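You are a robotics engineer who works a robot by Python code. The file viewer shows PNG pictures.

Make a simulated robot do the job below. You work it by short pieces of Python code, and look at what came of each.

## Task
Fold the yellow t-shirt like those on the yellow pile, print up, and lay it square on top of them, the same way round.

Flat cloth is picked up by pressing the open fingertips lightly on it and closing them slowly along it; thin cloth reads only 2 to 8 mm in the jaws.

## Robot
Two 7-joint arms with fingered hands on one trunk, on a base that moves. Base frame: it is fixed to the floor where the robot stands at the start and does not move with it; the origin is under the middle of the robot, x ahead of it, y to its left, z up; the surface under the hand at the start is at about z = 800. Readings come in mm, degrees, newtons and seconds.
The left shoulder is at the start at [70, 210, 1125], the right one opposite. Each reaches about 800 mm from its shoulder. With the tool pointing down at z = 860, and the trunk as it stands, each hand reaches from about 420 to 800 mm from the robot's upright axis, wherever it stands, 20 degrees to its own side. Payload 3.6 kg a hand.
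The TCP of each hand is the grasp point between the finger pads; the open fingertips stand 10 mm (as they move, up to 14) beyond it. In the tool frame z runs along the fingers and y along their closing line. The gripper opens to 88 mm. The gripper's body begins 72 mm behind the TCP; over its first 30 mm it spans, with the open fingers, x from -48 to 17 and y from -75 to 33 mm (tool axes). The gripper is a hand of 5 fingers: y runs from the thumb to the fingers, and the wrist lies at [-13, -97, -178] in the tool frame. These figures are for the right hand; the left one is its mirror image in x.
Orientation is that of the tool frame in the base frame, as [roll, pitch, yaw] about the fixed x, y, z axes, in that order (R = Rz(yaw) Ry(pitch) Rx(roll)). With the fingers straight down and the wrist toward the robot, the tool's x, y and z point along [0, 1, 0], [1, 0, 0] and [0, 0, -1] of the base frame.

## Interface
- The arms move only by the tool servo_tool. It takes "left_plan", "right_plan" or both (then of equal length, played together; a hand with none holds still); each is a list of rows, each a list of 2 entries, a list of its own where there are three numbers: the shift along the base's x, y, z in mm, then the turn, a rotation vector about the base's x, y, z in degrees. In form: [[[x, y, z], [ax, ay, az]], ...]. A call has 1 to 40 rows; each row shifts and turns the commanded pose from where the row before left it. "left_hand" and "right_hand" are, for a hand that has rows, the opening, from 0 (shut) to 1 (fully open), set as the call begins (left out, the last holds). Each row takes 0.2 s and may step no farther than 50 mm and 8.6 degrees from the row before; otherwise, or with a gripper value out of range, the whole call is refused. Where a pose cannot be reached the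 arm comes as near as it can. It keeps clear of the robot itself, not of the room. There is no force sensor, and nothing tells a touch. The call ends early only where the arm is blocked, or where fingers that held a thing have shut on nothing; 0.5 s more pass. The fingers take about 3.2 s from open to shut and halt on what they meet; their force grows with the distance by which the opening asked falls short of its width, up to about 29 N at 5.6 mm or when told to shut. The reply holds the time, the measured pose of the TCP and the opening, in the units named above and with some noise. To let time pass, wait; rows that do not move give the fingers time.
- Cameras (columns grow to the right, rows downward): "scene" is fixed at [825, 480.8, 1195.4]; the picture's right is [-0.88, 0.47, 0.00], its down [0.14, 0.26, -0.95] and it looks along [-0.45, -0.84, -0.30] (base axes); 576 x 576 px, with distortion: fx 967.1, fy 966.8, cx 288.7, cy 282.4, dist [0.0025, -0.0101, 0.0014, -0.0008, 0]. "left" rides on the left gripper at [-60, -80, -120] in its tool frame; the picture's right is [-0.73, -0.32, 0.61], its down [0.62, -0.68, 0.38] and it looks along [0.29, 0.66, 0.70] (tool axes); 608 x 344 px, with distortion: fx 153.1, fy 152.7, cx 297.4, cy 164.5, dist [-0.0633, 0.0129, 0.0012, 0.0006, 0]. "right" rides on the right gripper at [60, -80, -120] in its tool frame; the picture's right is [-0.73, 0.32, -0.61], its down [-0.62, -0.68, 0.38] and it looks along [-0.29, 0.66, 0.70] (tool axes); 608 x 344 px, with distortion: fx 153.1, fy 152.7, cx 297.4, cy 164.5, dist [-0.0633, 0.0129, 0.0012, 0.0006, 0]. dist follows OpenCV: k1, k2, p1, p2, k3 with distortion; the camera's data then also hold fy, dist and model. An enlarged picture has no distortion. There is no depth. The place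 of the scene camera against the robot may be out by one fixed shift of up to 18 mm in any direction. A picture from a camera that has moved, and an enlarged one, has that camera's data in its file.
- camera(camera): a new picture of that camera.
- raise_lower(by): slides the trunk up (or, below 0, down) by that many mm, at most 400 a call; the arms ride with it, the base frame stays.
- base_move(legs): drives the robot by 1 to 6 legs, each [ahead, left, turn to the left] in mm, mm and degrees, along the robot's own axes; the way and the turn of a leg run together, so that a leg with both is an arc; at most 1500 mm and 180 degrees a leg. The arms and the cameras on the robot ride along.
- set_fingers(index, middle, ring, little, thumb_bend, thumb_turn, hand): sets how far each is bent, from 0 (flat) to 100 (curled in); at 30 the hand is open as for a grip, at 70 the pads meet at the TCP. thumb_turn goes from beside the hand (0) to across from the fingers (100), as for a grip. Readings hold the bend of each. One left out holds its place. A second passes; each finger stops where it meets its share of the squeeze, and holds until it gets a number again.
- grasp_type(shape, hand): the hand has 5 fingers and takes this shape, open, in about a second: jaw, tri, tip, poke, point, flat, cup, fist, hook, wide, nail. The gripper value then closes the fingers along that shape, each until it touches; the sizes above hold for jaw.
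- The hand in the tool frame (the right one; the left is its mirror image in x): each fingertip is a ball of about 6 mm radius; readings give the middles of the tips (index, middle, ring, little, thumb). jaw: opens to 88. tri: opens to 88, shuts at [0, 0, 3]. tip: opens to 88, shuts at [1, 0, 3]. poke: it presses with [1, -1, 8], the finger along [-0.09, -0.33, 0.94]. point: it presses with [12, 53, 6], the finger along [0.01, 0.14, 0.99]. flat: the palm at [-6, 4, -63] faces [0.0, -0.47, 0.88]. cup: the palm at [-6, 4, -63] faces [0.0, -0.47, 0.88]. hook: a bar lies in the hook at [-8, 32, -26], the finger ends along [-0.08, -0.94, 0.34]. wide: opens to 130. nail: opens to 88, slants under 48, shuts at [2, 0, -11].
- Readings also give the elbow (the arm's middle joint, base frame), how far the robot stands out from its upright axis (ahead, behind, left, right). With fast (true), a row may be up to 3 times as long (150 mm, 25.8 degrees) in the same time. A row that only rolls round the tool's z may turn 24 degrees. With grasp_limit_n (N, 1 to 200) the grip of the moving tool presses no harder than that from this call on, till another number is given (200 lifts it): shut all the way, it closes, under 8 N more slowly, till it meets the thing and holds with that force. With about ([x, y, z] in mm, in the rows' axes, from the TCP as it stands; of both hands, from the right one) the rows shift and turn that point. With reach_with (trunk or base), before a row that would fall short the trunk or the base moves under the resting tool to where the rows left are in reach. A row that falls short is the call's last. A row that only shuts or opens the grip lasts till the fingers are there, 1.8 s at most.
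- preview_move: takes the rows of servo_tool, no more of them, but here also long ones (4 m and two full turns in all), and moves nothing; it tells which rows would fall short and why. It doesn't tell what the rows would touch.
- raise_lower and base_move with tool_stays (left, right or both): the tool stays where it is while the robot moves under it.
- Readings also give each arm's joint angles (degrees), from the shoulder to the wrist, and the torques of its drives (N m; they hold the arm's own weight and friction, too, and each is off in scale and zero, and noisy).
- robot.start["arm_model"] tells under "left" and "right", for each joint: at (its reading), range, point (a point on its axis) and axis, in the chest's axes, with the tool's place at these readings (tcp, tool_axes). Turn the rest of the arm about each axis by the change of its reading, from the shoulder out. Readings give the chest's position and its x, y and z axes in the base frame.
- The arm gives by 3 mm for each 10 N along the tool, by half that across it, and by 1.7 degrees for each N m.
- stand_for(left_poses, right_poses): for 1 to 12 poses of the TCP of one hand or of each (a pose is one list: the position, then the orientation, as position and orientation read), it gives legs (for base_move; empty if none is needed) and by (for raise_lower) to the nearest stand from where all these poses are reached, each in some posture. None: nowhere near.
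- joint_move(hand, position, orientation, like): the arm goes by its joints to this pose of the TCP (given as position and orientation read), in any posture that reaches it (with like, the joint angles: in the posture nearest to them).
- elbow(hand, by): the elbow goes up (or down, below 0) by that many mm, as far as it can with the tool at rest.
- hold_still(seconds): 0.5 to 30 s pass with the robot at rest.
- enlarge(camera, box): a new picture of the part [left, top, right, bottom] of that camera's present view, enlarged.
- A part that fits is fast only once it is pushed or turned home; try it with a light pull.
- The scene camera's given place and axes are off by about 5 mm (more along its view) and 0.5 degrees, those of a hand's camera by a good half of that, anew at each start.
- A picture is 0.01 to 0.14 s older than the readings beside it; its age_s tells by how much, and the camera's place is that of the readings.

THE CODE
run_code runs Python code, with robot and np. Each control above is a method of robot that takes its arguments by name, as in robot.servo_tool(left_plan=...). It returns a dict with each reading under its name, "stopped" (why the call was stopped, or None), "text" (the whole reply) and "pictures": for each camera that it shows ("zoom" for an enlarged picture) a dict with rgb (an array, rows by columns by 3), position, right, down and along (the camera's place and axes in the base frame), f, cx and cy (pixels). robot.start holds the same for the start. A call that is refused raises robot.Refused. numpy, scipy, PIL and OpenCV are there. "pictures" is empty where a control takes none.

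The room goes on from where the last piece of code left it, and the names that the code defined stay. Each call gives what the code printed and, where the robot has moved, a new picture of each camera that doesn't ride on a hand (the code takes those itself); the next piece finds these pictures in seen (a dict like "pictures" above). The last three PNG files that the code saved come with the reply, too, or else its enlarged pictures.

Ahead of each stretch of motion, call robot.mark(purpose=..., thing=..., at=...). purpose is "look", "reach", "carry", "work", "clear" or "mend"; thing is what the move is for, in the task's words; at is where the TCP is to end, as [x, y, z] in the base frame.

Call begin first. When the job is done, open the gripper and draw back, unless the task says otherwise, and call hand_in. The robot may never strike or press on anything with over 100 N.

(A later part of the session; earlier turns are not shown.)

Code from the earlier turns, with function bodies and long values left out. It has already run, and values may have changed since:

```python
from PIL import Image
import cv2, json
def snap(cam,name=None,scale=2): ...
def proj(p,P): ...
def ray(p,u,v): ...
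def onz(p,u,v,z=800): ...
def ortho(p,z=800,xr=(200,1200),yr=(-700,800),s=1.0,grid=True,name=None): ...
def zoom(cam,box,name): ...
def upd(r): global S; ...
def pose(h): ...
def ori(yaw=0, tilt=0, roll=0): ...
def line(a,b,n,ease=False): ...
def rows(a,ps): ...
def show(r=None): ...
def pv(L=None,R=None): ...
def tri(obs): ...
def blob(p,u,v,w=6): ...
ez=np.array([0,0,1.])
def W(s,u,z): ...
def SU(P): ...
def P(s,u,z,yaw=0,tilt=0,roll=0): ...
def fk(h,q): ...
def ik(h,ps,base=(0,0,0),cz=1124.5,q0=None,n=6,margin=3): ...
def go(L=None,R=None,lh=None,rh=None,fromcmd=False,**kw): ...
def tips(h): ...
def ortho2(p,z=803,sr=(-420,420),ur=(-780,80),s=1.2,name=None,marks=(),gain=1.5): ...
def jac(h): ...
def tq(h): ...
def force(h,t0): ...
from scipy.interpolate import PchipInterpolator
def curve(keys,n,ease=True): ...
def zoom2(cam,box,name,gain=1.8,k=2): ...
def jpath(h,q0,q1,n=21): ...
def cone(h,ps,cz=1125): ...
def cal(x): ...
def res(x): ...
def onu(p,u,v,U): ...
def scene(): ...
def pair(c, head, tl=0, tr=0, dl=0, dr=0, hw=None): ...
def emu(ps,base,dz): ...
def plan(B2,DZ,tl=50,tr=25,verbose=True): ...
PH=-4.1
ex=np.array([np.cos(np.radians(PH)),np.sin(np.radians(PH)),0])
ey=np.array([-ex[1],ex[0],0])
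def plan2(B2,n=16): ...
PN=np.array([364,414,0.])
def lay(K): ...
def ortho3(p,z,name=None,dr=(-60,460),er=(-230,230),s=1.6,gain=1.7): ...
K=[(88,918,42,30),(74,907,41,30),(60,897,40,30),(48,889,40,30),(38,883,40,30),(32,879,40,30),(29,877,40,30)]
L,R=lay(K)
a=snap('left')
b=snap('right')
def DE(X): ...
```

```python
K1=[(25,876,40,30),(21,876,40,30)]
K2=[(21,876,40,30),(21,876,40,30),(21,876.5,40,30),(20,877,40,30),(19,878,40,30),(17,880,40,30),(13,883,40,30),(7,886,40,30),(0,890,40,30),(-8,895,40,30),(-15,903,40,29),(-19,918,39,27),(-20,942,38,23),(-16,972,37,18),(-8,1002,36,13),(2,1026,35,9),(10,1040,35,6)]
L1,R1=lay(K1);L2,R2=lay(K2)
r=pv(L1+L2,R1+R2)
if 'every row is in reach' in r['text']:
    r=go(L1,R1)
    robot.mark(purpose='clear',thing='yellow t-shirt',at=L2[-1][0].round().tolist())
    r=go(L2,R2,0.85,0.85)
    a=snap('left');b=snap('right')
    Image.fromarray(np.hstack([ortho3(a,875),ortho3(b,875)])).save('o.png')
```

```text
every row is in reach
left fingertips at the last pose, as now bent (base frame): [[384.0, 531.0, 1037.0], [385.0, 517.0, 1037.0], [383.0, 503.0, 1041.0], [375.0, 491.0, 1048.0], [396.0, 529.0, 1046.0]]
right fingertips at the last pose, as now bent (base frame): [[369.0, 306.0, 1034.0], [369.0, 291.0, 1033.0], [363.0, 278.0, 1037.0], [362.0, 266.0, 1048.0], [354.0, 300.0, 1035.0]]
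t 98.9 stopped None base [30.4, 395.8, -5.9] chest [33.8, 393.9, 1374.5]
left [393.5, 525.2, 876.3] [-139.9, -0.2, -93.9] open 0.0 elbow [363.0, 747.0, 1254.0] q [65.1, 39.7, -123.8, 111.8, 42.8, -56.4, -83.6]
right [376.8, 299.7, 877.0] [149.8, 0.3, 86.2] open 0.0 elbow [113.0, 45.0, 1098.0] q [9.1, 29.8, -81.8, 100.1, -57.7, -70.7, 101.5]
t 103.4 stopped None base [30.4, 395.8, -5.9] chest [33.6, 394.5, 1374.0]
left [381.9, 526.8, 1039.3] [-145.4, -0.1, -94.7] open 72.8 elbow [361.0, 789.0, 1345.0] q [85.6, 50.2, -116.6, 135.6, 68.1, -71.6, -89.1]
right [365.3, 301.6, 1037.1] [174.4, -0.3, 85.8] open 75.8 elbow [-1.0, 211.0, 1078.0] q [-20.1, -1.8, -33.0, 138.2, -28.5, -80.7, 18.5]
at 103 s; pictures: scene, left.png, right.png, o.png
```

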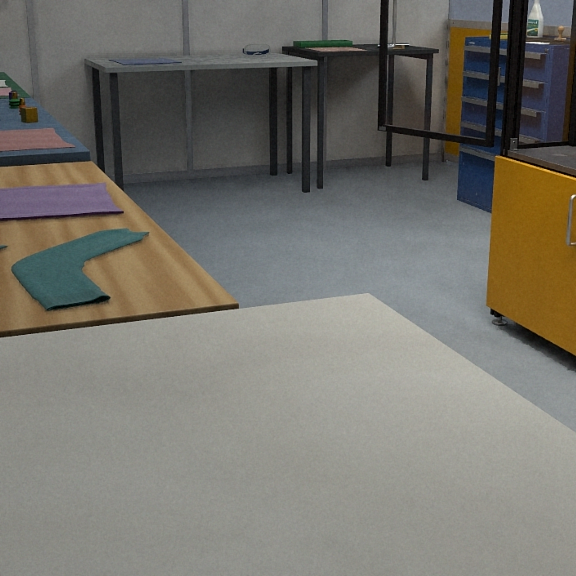

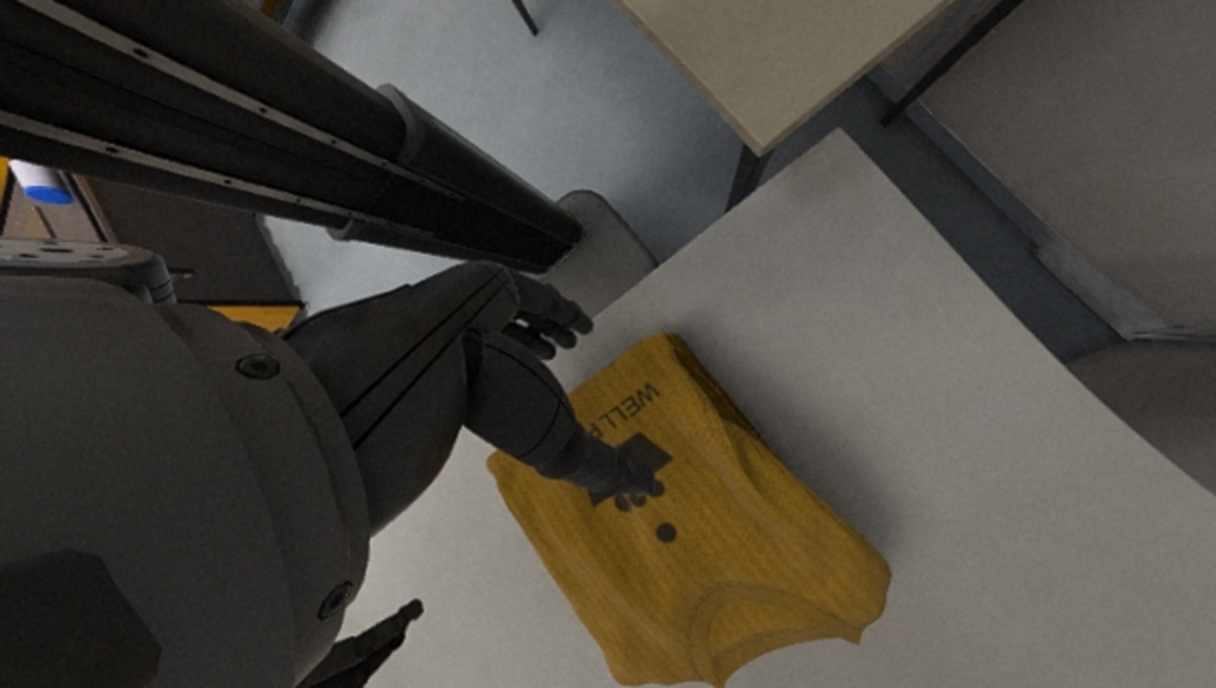

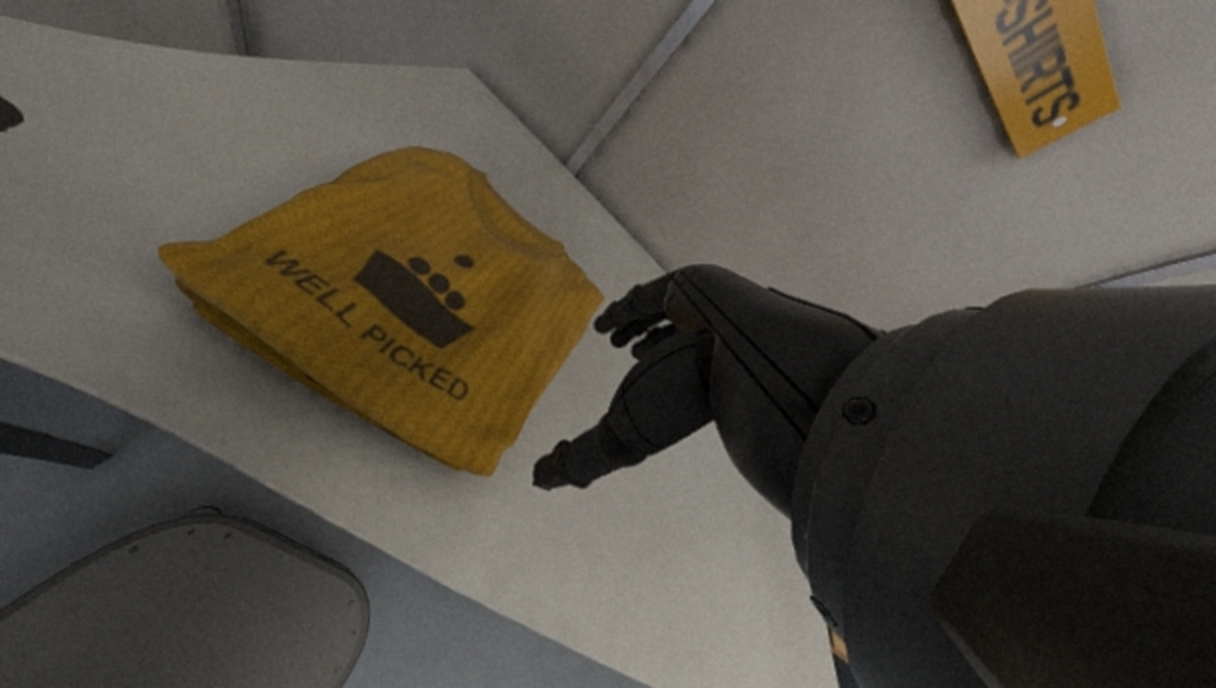

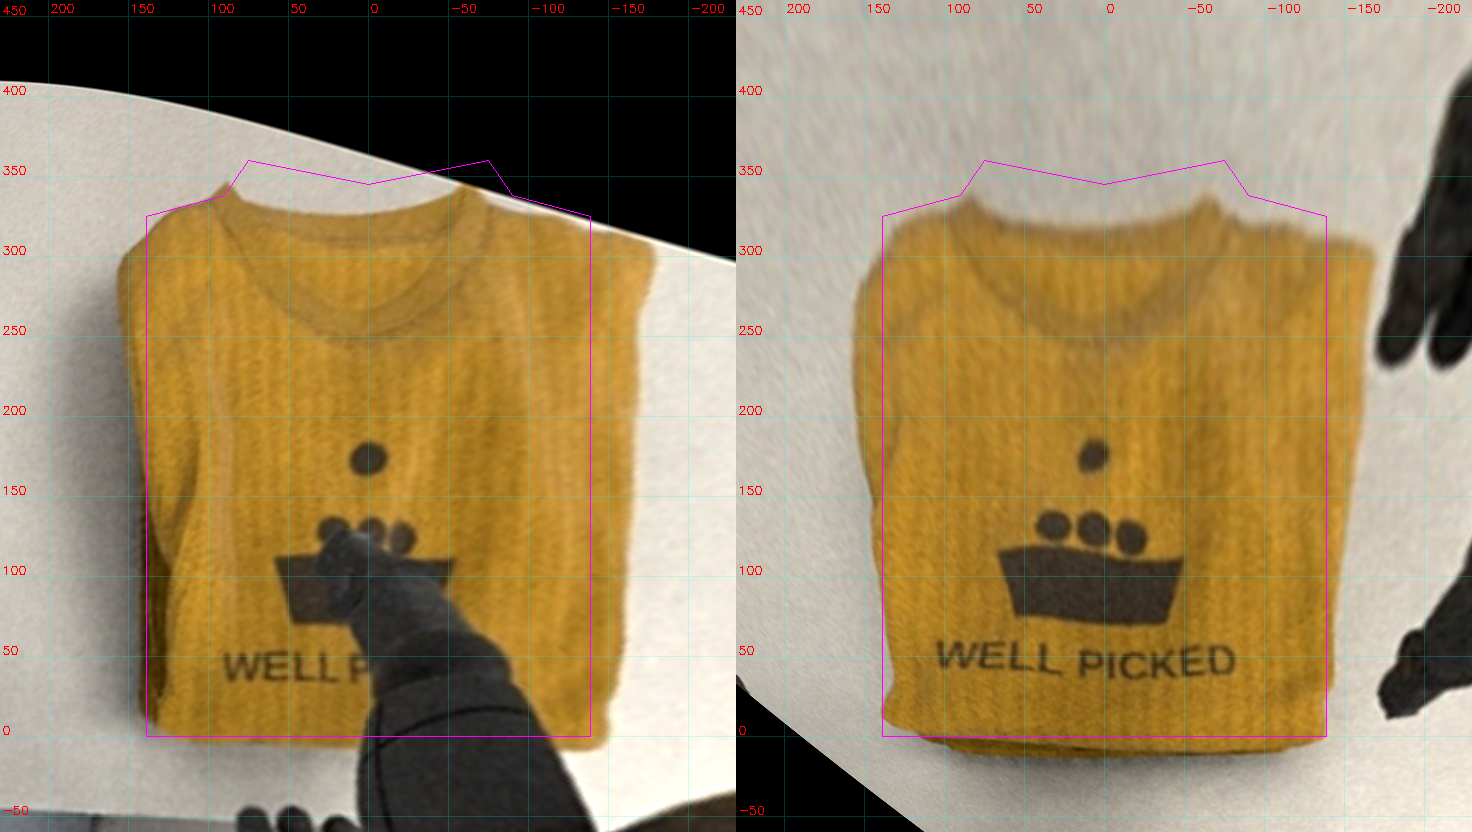

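```python
pl10,pr10=a,b
zl10=zoom2('left',[235,160,455,344],'z1.png',1.9,2)
zr10=zoom2('right',[70,65,315,245],'z2.png',1.9,2)
Image.fromarray(np.hstack([ortho3(zl10,875,gain=1.9),ortho3(zr10,875,gain=1.9)])).save('o.png')
```

```text
at 103 s; pictures: z1.png, z2.png, o.png
```

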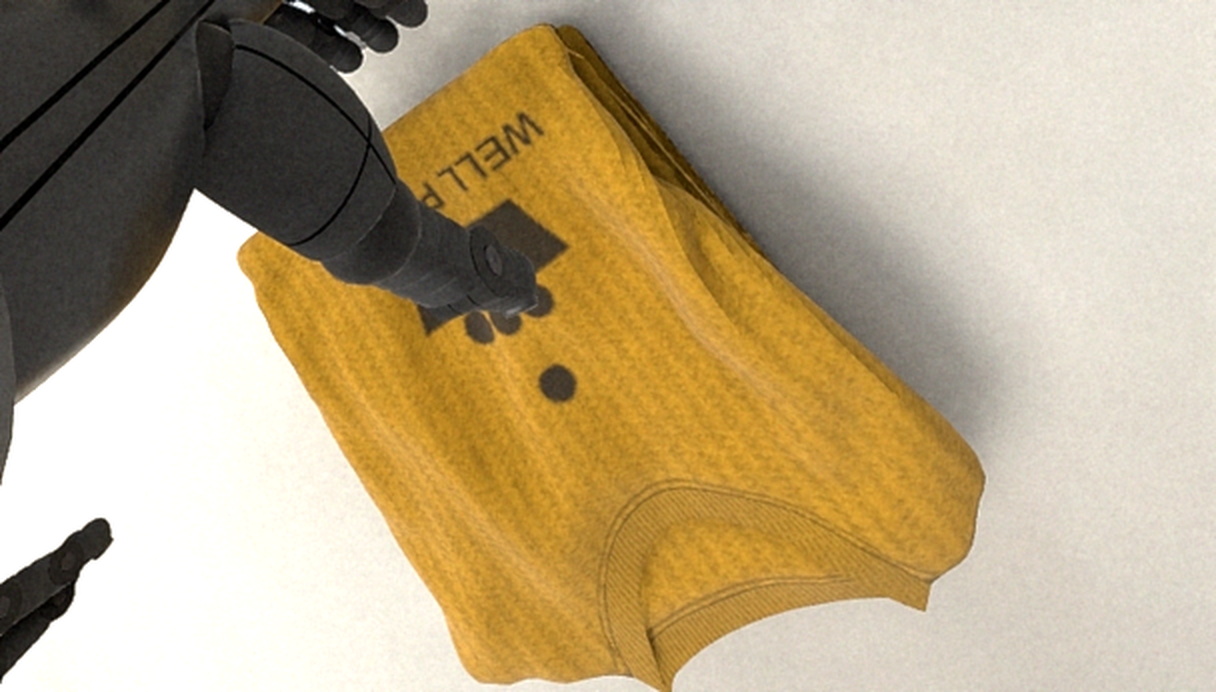

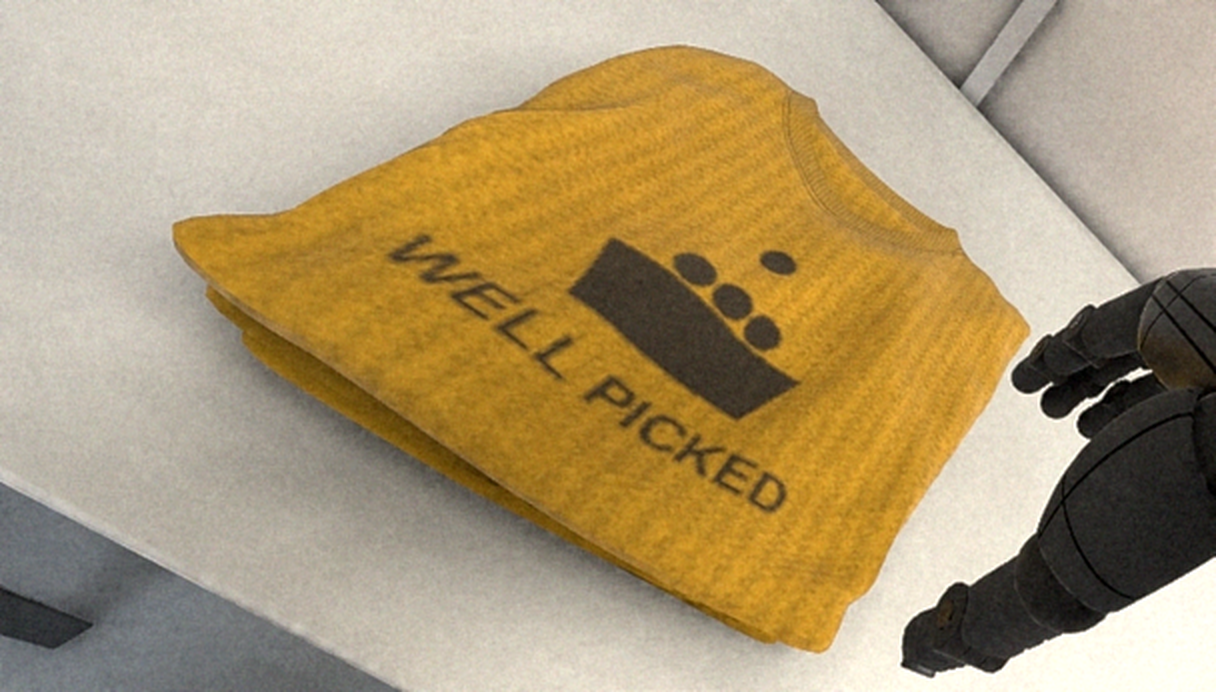

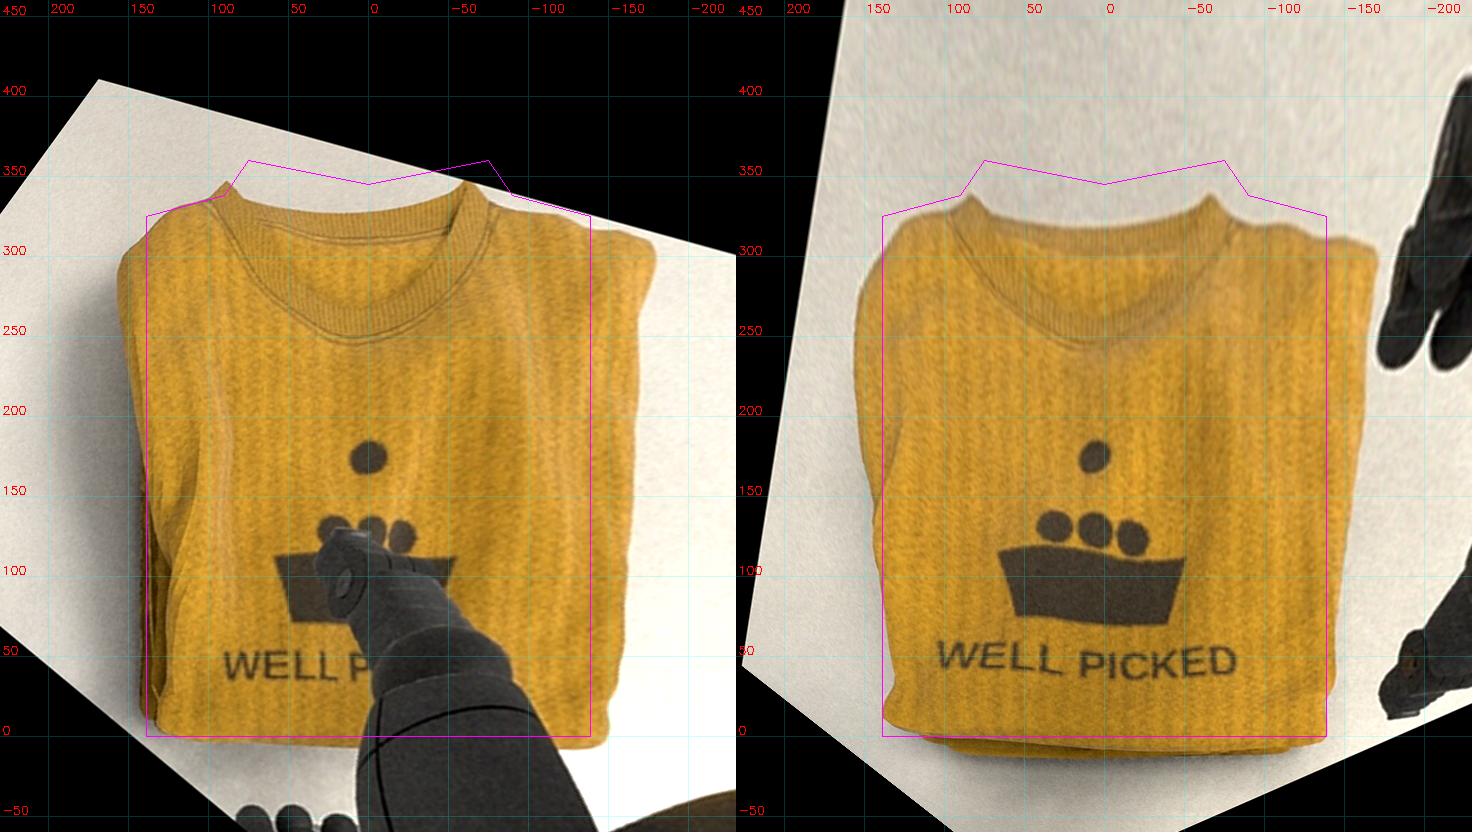

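```python
for n,l_,r_ in [('dot',(558,383),(778,263)),('Ltip',(926,610),(814,100)),('Rtip',(670,691),(956,231)),('Rsh',(478,680),(1029,330)),('Rfold',(240,255),(828,650)),('Lfold',(552,28),(175,228)),('basketTL',(569,245),(611,238)),('basketTR',(427,335),(800,382)),('neck',(652,490),(845,225)),('W',(545,133),(418,236))]:
    X,e=tri([(zl10,l_[0]/2,l_[1]/2),(zr10,r_[0]/2,r_[1]/2)]);print(n,DE(X),e)
def raw(p,z,s=1.0):
    ds=np.arange(400,-40,-1/s); e_=np.arange(210,-210,-1/s); A,B=np.meshgrid(ds,e_,indexing='ij')
    u,v=proj(p,PN+A[...,None]*ex+B[...,None]*ey+z*ez)
    return cv2.remap(np.ascontiguousarray(p['rgb']),u.astype('f4'),v.astype('f4'),cv2.INTER_LINEAR).astype('f4')
def mask(im): return (im[...,0]-im[...,2])>0.45*im[...,0]+3
for z in (850,865,880,895):
    m=mask(raw(zl10,z))|(raw(zl10,z).sum(2)<150); m2=mask(raw(zr10,z)); mm=m&m2
    print(z,[(d,210-np.where(mm[400-d])[0].min(),210-np.where(mm[400-d])[0].max()) for d in (20,80,150,220,280,305) if mm[400-d].any()])
```

```text
dot [170.6   4.1 880. ] [1.1, 1.1]
Ltip [356.9  87.5 864.5] [1.5, 1.5]
Rtip [361.  -69.4 861.5] [1.2, 1.2]
Rsh [ 304.6 -171.9  875.4] [2.8, 2.8]
Rfold [  -2.  -137.8  881. ] [0.0, 0.0]
Lfold [  9.1 133.1 880.5] [0.1, 0.1]
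basketTL [109.4  62.8 882.5] [0.5, 0.5]
basketTR [110.5 -51.4 878.2] [0.7, 0.7]
neck [260.6  -0.9 860.2] [1.2, 1.2]
W [ 50.4  94.9 890. ] [1.0, 1.0]
850 [(20, np.int64(141), np.int64(-146)), (80, np.int64(143), np.int64(-152)), (150, np.int64(146), np.int64(-161)), (220, np.int64(147), np.int64(-171)), (280, np.int64(153), np.int64(-173)), (305, np.int64(155), np.int64(-177))]
865 [(20, np.int64(143), np.int64(-140)), (80, np.int64(143), np.int64(-147)), (150, np.int64(147), np.int64(-157)), (220, np.int64(148), np.int64(-166)), (280, np.int64(155), np.int64(-170)), (305, np.int64(151), np.int64(-173))]
880 [(20, np.int64(133), np.int64(-136)), (80, np.int64(134), np.int64(-143)), (150, np.int64(142), np.int64(-153)), (220, np.int64(149), np.int64(-160)), (280, np.int64(142), np.int64(-166)), (305, np.int64(126), np.int64(-125))]
895 [(20, np.int64(119), np.int64(-128)), (80, np.int64(125), np.int64(-138)), (150, np.int64(134), np.int64(-142)), (220, np.int64(140), np.int64(-145)), (280, np.int64(118), np.int64(-145)), (305, np.int64(73), np.int64(-66))]
at 103 s; pictures: none, as the robot has not moved
```

```python
z=zoom2('right',[245,115,310,215],'z1.png',2.0,2)
z=zoom2('left',[270,275,375,344],'z2.png',2.0,2)
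z=zoom2('left',[320,160,450,325],'z3.png',2.0,2)
```

```text
at 103 s; pictures: z1.png, z2.png, z3.png
```

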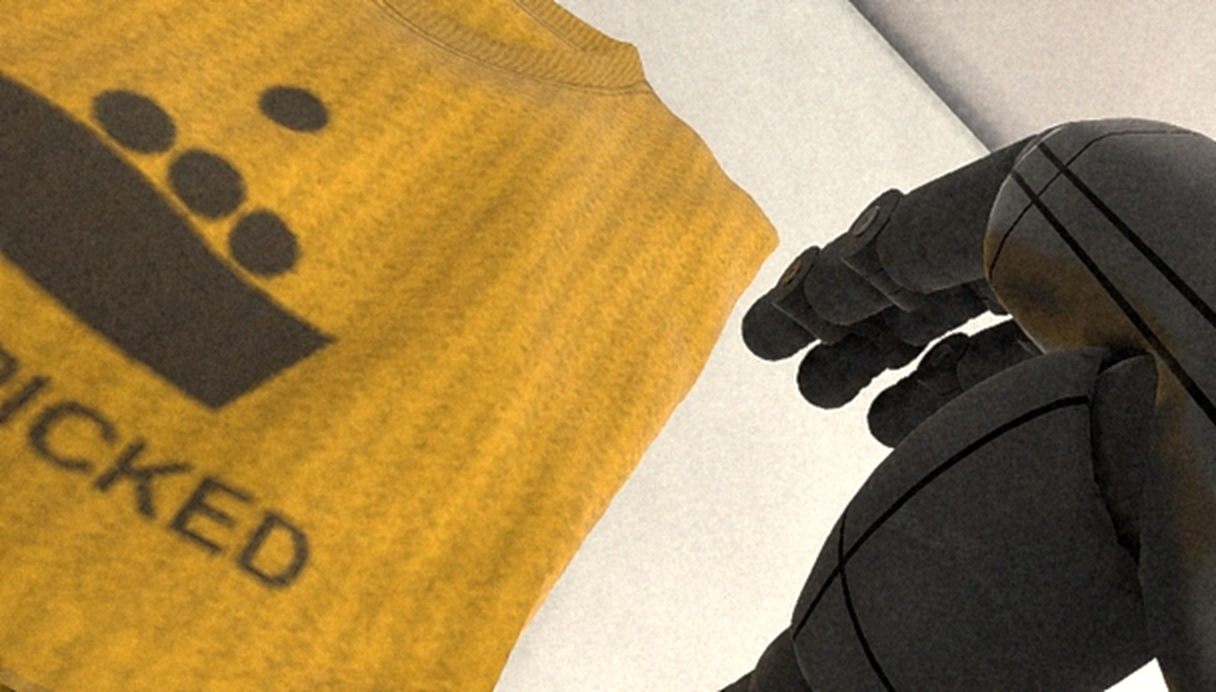

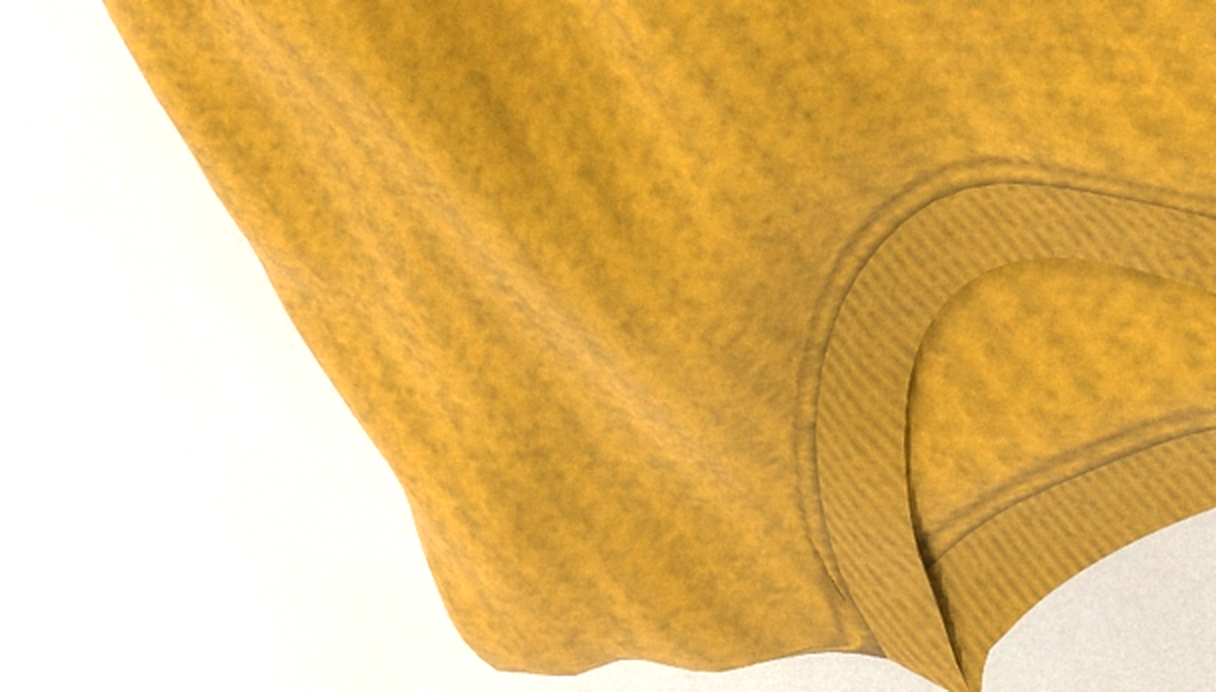

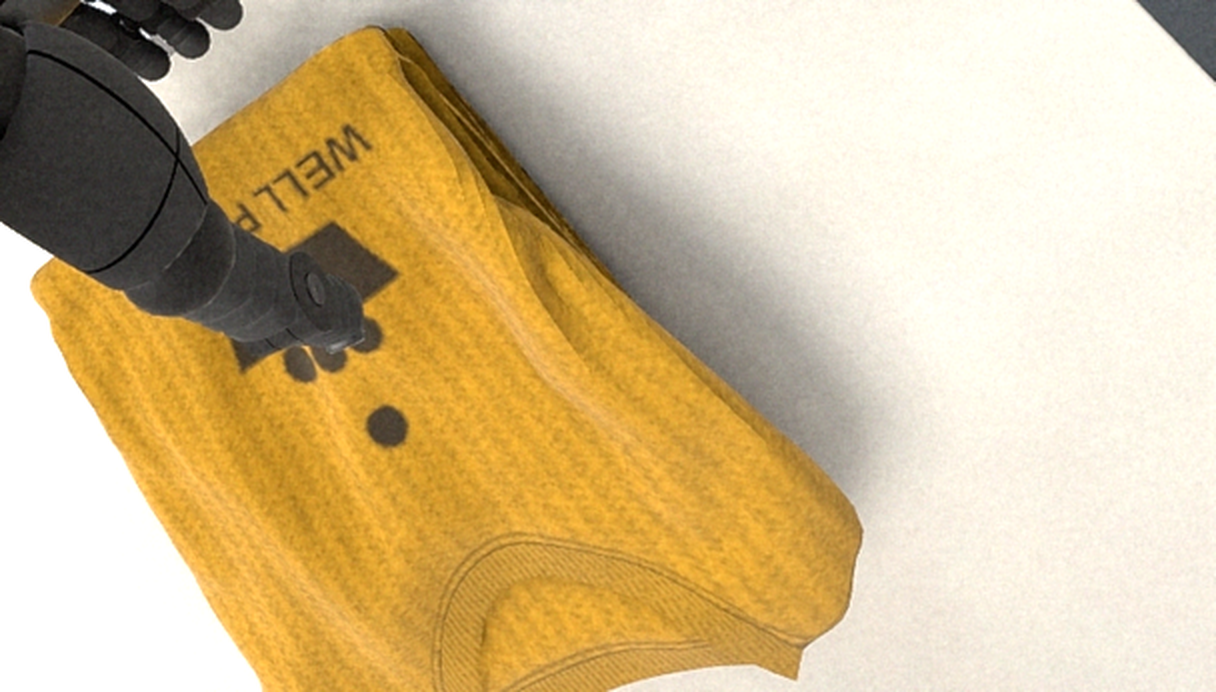

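```python
def Q(d,e,z,yaw=0,tilt=0): return (PN+d*ex+e*ey+z*ez,ori(PH+yaw,tilt))
K=[(10,-113,1037,5.6),(90,-150,1010,4),(180,-190,950,1),(232,-205,895,0),(243,-198,870,0),(244,-188,866,0)]
K_=np.array(K,float); dd=np.r_[0,np.cumsum(np.linalg.norm(np.diff(K_[:,:3],axis=0),axis=1))];dd/=dd[-1]
t=np.arange(1,13)/12; t=0.35*t+0.65*(0.5-0.5*np.cos(np.pi*t))
C=PchipInterpolator(dd,K_)(t)
R=[Q(d,e,z,0,tt) for d,e,z,tt in C]+[Q(244,e,866) for e in (-182,-176,-170,-165)]
r=pv(R=R+[Q(244,-148,866),Q(244,-200,870),Q(150,-220,1000)])
if 'every row is in reach' in r['text']:
    robot.mark(purpose='work',thing='yellow t-shirt, square its edge on the pile',at=Q(244,-150,866)[0].round().tolist())
    r=go(R=R,rh=1.0)
    print([DE(x) for x in tips('right')])
    zl=zoom2('left',[225,160,455,344],'z1.png',1.9,2); b=snap('right')
    Image.fromarray(np.hstack([ortho3(zl,875,gain=1.9),ortho3(b,875,gain=1.9)])).save('o.png')
```

```text
every row is in reach
right fingertips at the last pose, as now bent (base frame): [[541.0, 185.0, 996.0], [540.0, 171.0, 996.0], [540.0, 157.0, 1000.0], [539.0, 144.0, 1014.0], [454.0, 186.0, 997.0]]
t 107.8 stopped None base [30.4, 395.8, -5.9] chest [35.1, 393.9, 1374.2]
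left [381.9, 526.4, 1039.3] [-145.4, 0.0, -94.6] open 72.8 elbow [361.0, 789.0, 1345.0] q [85.6, 50.2, -116.7, 135.8, 67.9, -71.7, -88.9]
right [595.8, 231.0, 865.9] [179.8, 0.0, 85.7] open 83.2 elbow [221.0, 141.0, 1104.0] q [23.8, 6.6, -31.4, 65.8, -0.6, -50.3, 30.8]
[array([ 292.3, -160.7,  864.3]), array([ 294. , -174.7,  862.3]), array([ 296. , -189. ,  866.2]), array([ 292.4, -202.8,  882.1]), array([ 194.2, -165.7,  865.2])]
at 108 s; pictures: scene, z1.png, right.png, o.png
```

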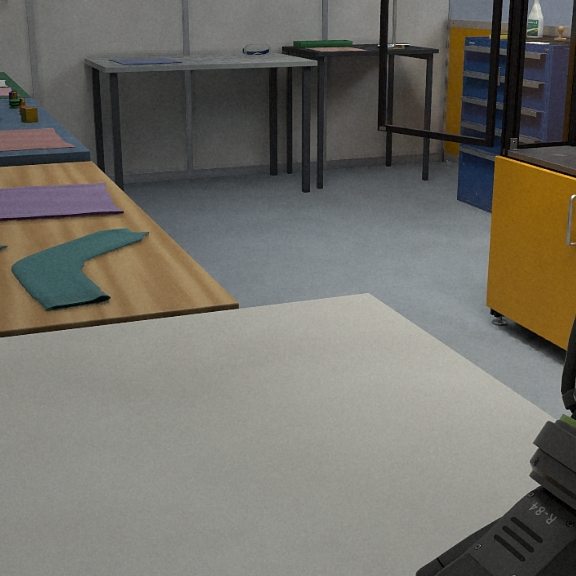

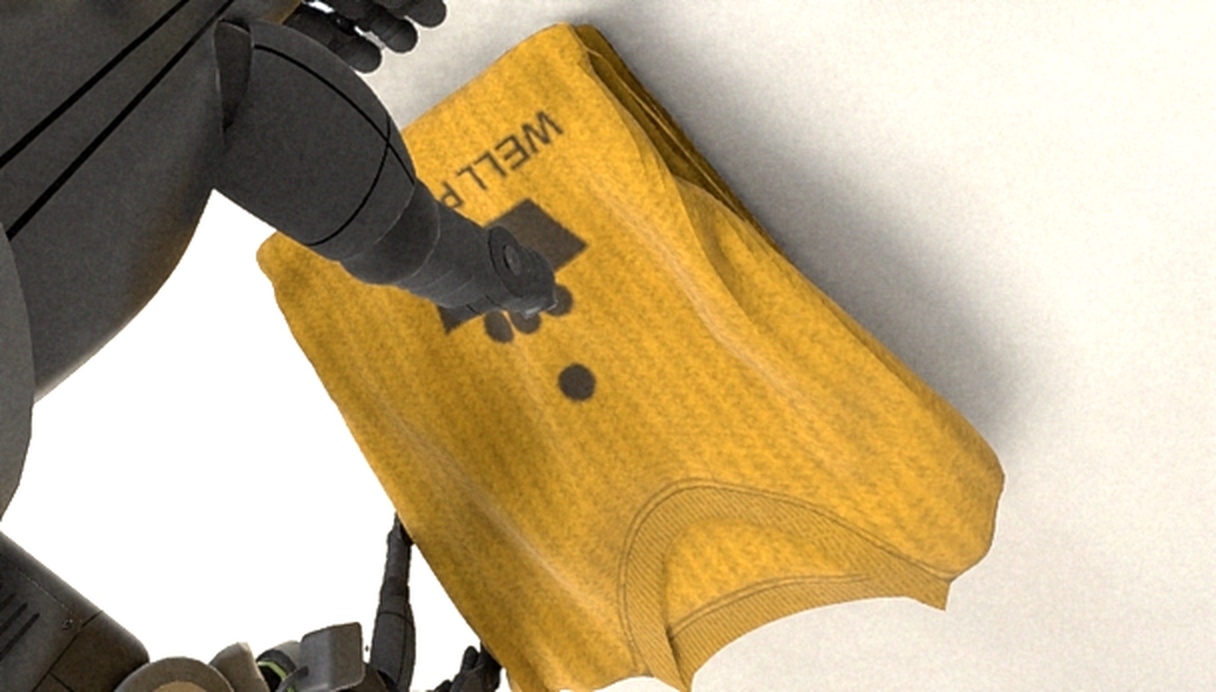

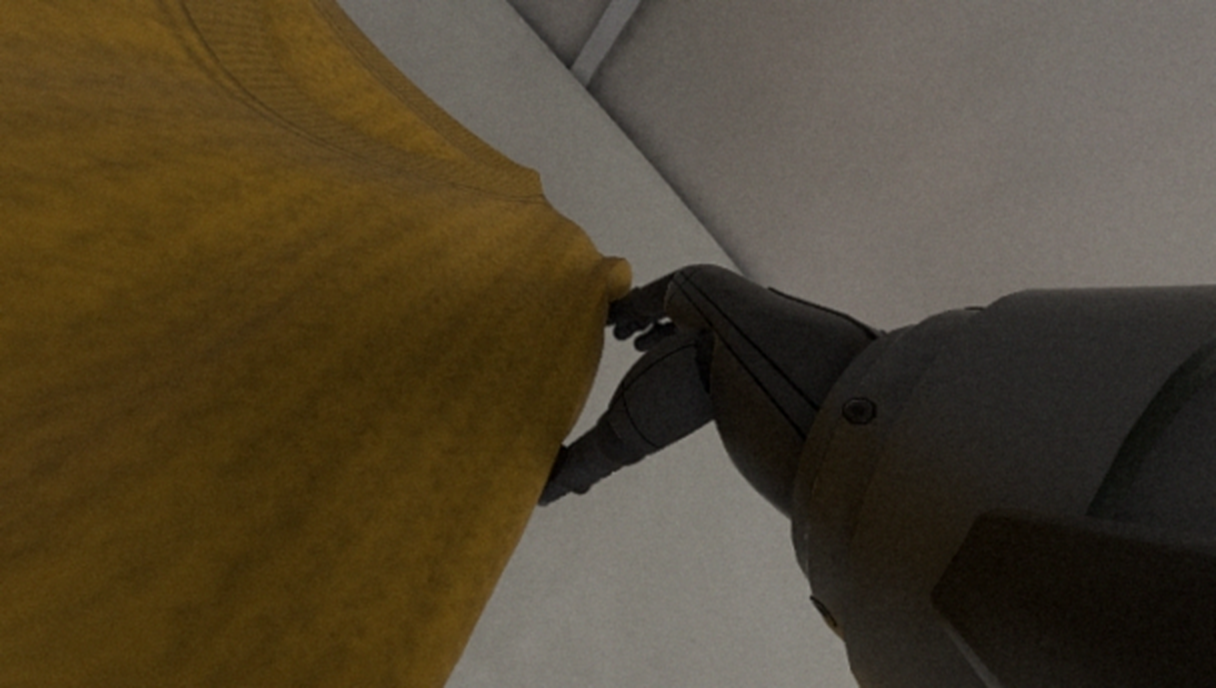

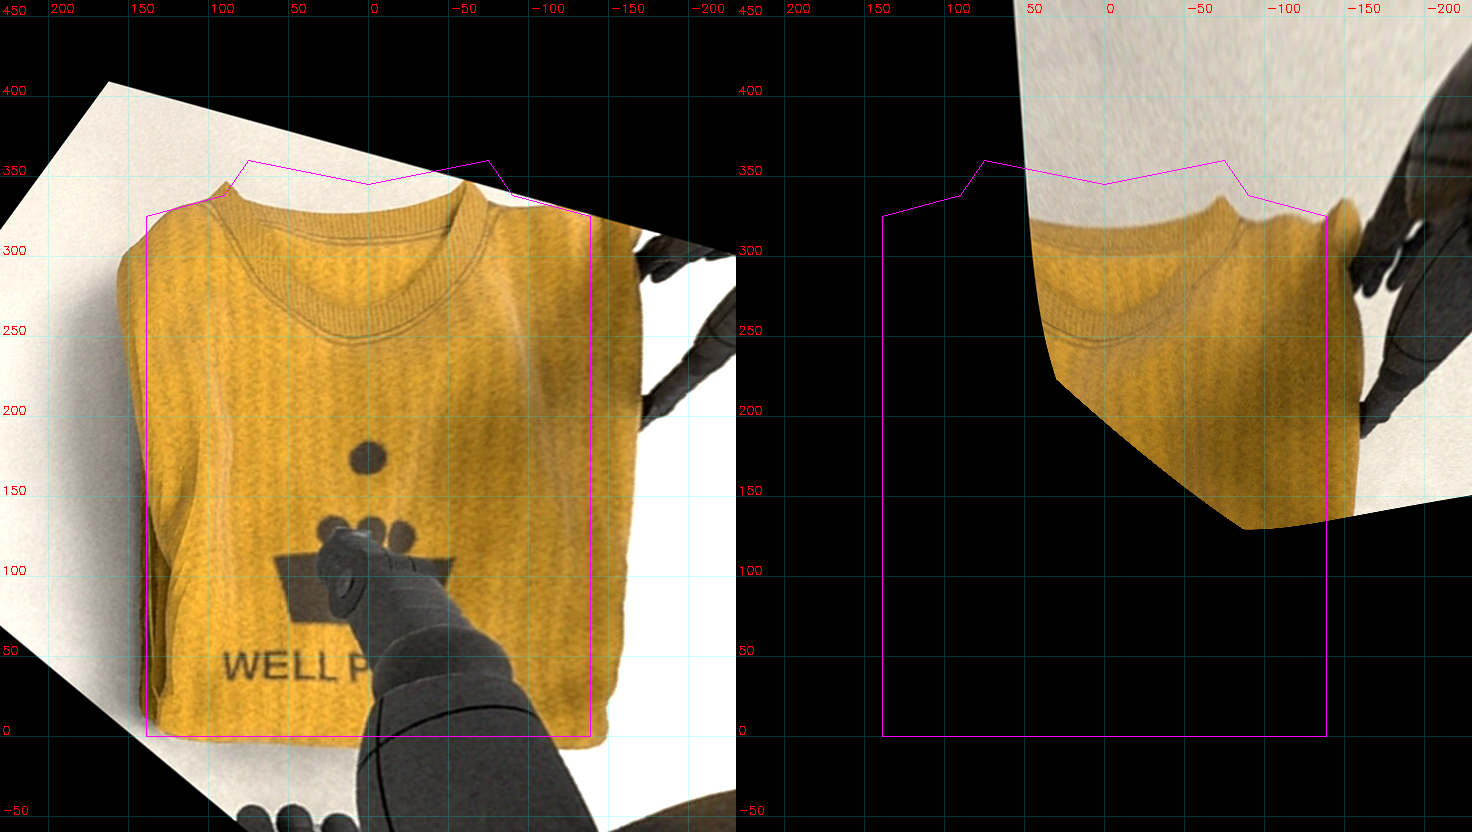

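```python
r=go(R=[Q(244,e,z) for e,z in ((-161,866),(-156,866.5),(-151,867),(-147,867.5),(-145,868))])
print([DE(x) for x in tips('right')])
zl=zoom2('left',[225,160,455,344],'z1.png',1.9,2); b=snap('right')
Image.fromarray(np.hstack([ortho3(zl,880,gain=1.9),ortho3(b,880,gain=1.9)])).save('o.png')
```

```text
t 109.3 stopped None base [30.4, 395.8, -5.9] chest [35.0, 393.5, 1374.2]
left [381.9, 526.0, 1039.4] [-145.4, 0.0, -94.6] open 72.8 elbow [361.0, 789.0, 1345.0] q [85.6, 50.2, -116.7, 135.8, 67.9, -71.7, -88.9]
right [597.3, 250.8, 868.5] [179.8, 0.1, 86.0] open 82.8 elbow [225.0, 152.0, 1104.0] q [24.2, 4.4, -32.0, 65.1, -2.7, -51.0, 31.9]
[array([ 293.3, -142.5,  867.1]), array([ 294.1, -154.6,  864.9]), array([ 296.2, -168.9,  868.8]), array([ 292.7, -182.7,  884.7]), array([ 194.3, -146.1,  867.8])]
at 109 s; pictures: scene, z1.png, right.png, o.png
```

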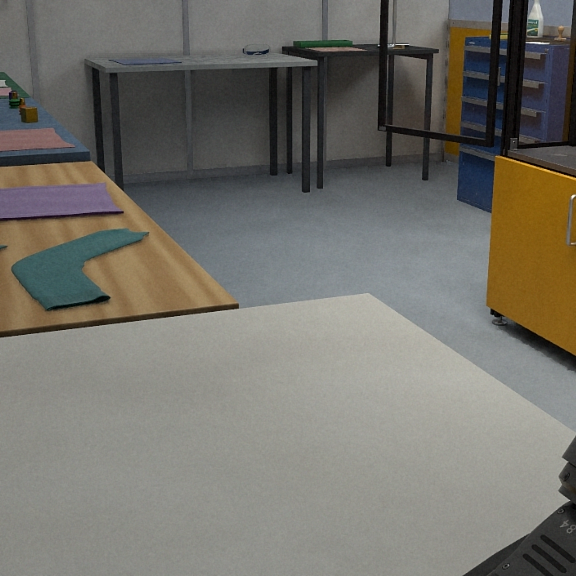

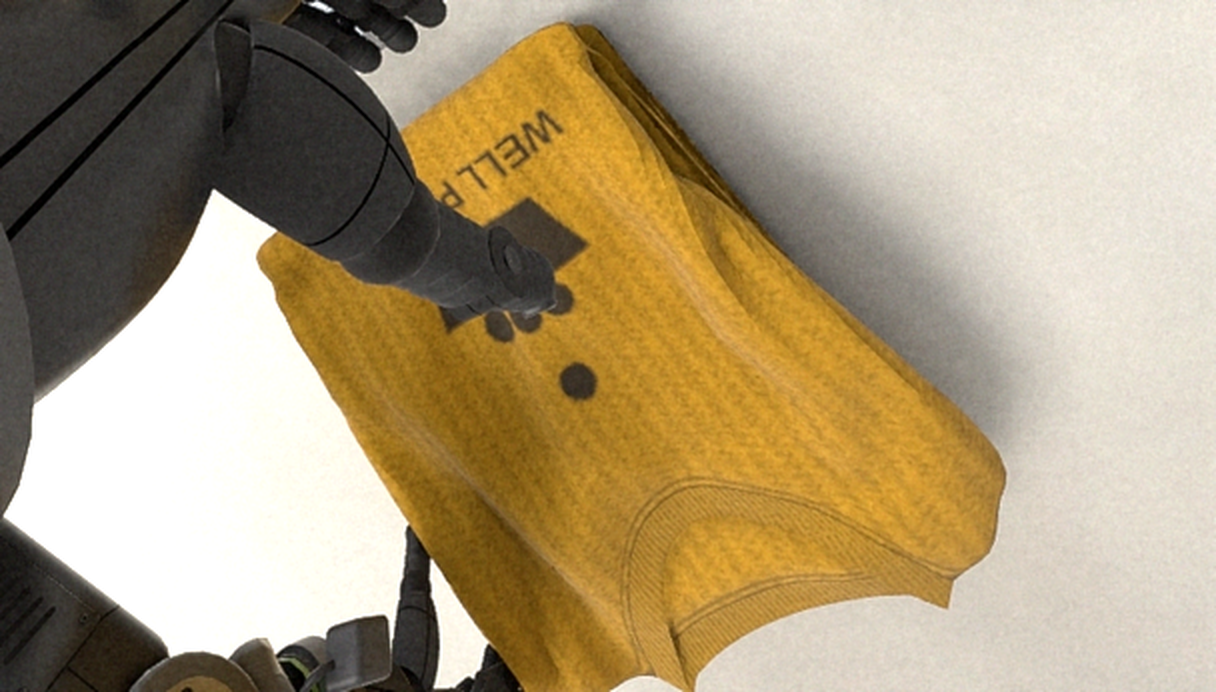

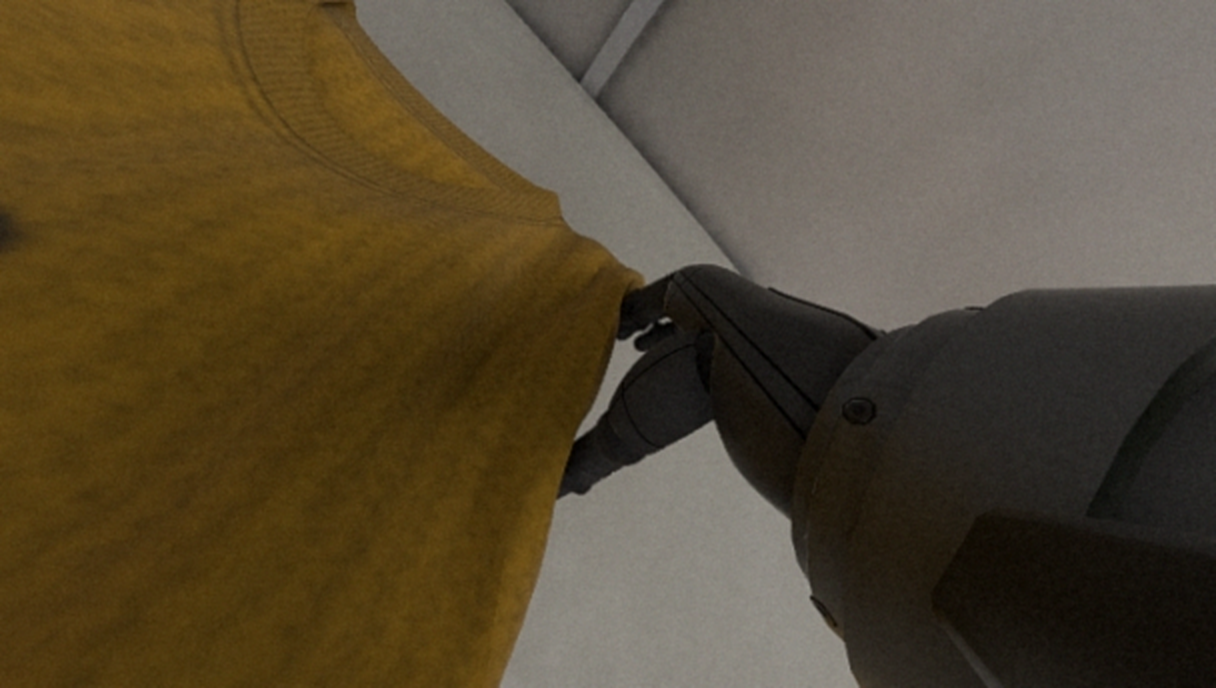

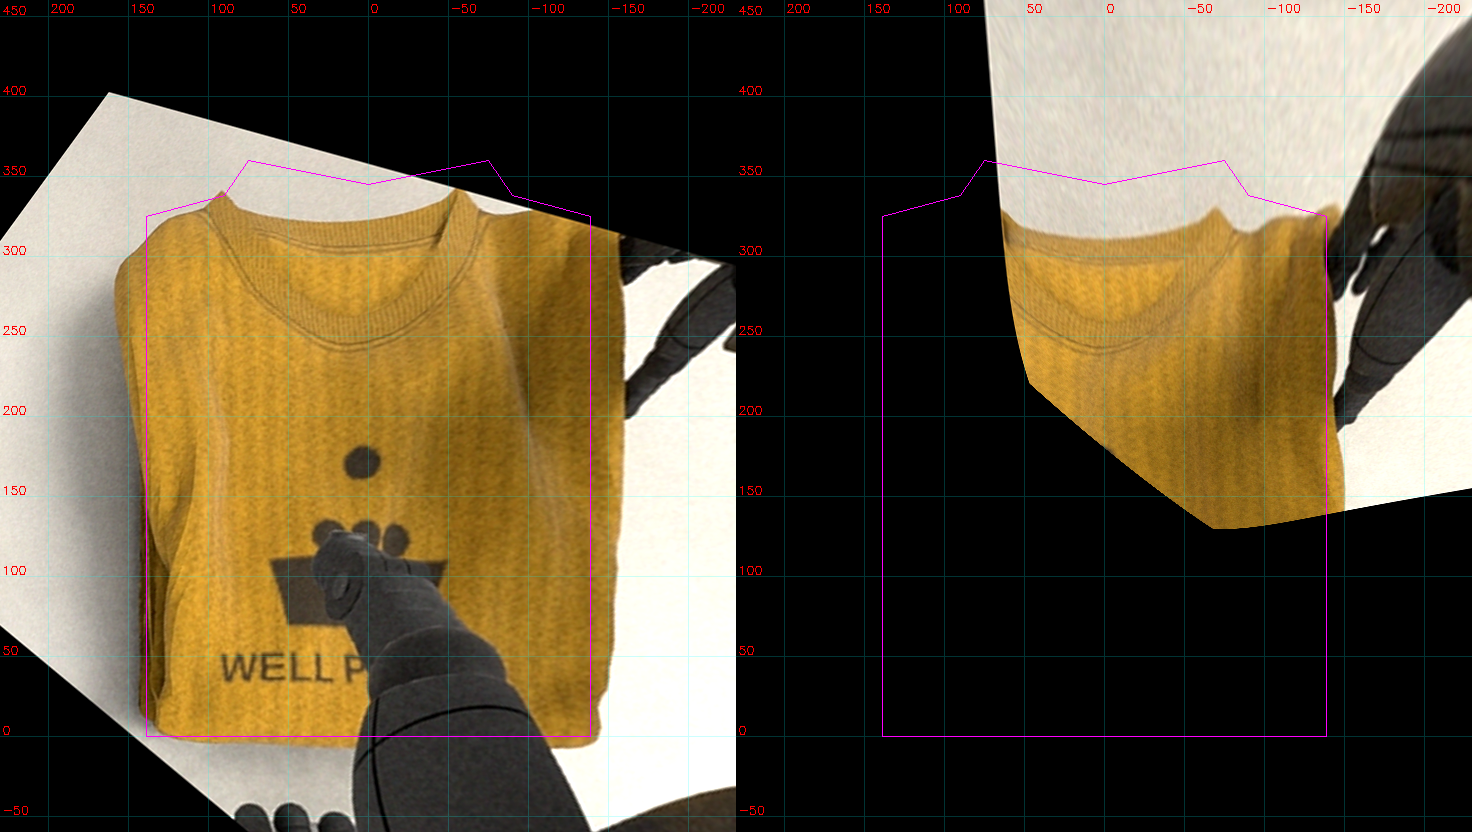

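```python
K=[(244,-152,868),(244,-165,868),(243,-185,871),(236,-208,885),(212,-228,915),(175,-238,950),(135,-240,983),(105,-238,1005),(90,-236,1015)]
R=[Q(*k) for k in K]; r=pv(R=R)
robot.mark(purpose='clear',thing='yellow t-shirt',at=R[-1][0].round().tolist())
r=go(R=R)
zl11=zoom2('left',[225,160,455,344],'z1.png',1.9,2); b=robot.camera(camera='right')['pictures']['right']
zr11=zoom2('right',[0,40,300,290],'z2.png',1.9,2)
Image.fromarray(np.hstack([ortho3(zl11,878,gain=1.9),ortho3(zr11,878,gain=1.9)])).save('o.png')
```

```text
every row is in reach
right fingertips at the last pose, as now bent (base frame): [[486.0, 174.0, 1011.0], [486.0, 161.0, 1010.0], [486.0, 147.0, 1014.0], [482.0, 134.0, 1030.0], [387.0, 177.0, 1014.0]]
Traceback (most recent call last):
  File "code71", line 5, in <module>
    r=go(R=R)
  File "code13", line 8, in go
    r=upd(robot.servo_tool(**kw)); show()
          ~~~~~~~~~~~~~~~~^^^^^^
Refused: row 6 steps farther than a row can; nothing moved
at 109 s; pictures: scene
```

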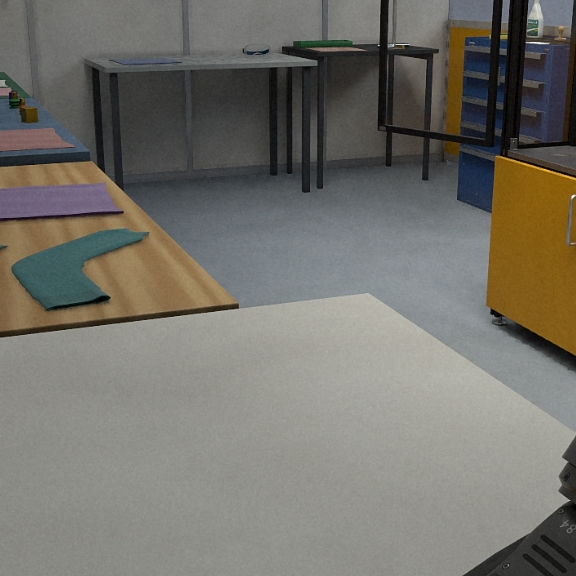

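```python
K=[(244,-152,868),(244,-165,868),(243,-185,871),(236,-208,885),(215,-226,911),(186,-236,940),(155,-240,967),(125,-240,990),(102,-238,1007),(90,-236,1015)]
R=[Q(*k) for k in K]
r=go(R=R)
zl11=zoom2('left',[225,160,455,344],'z1.png',1.9,2); b=robot.camera(camera='right')['pictures']['right']
zr11=zoom2('right',[0,20,300,290],'z2.png',1.9,2)
Image.fromarray(np.hstack([ortho3(zl11,878,gain=1.9),ortho3(zr11,878,gain=1.9)])).save('o.png')
```

```text
t 112.3 stopped None base [30.4, 395.8, -5.9] chest [34.1, 393.4, 1374.3]
left [381.6, 525.9, 1039.5] [-145.4, 0.0, -94.6] open 72.8 elbow [361.0, 789.0, 1345.0] q [85.6, 50.2, -116.7, 135.7, 68.0, -71.6, -89.0]
right [437.2, 173.1, 1014.7] [-179.7, -0.1, 86.0] open 86.4 elbow [110.0, -4.0, 1127.0] q [6.1, 37.7, -30.7, 127.5, 12.3, -80.6, 42.5]
at 112 s; pictures: scene, z1.png, z2.png, o.png
```

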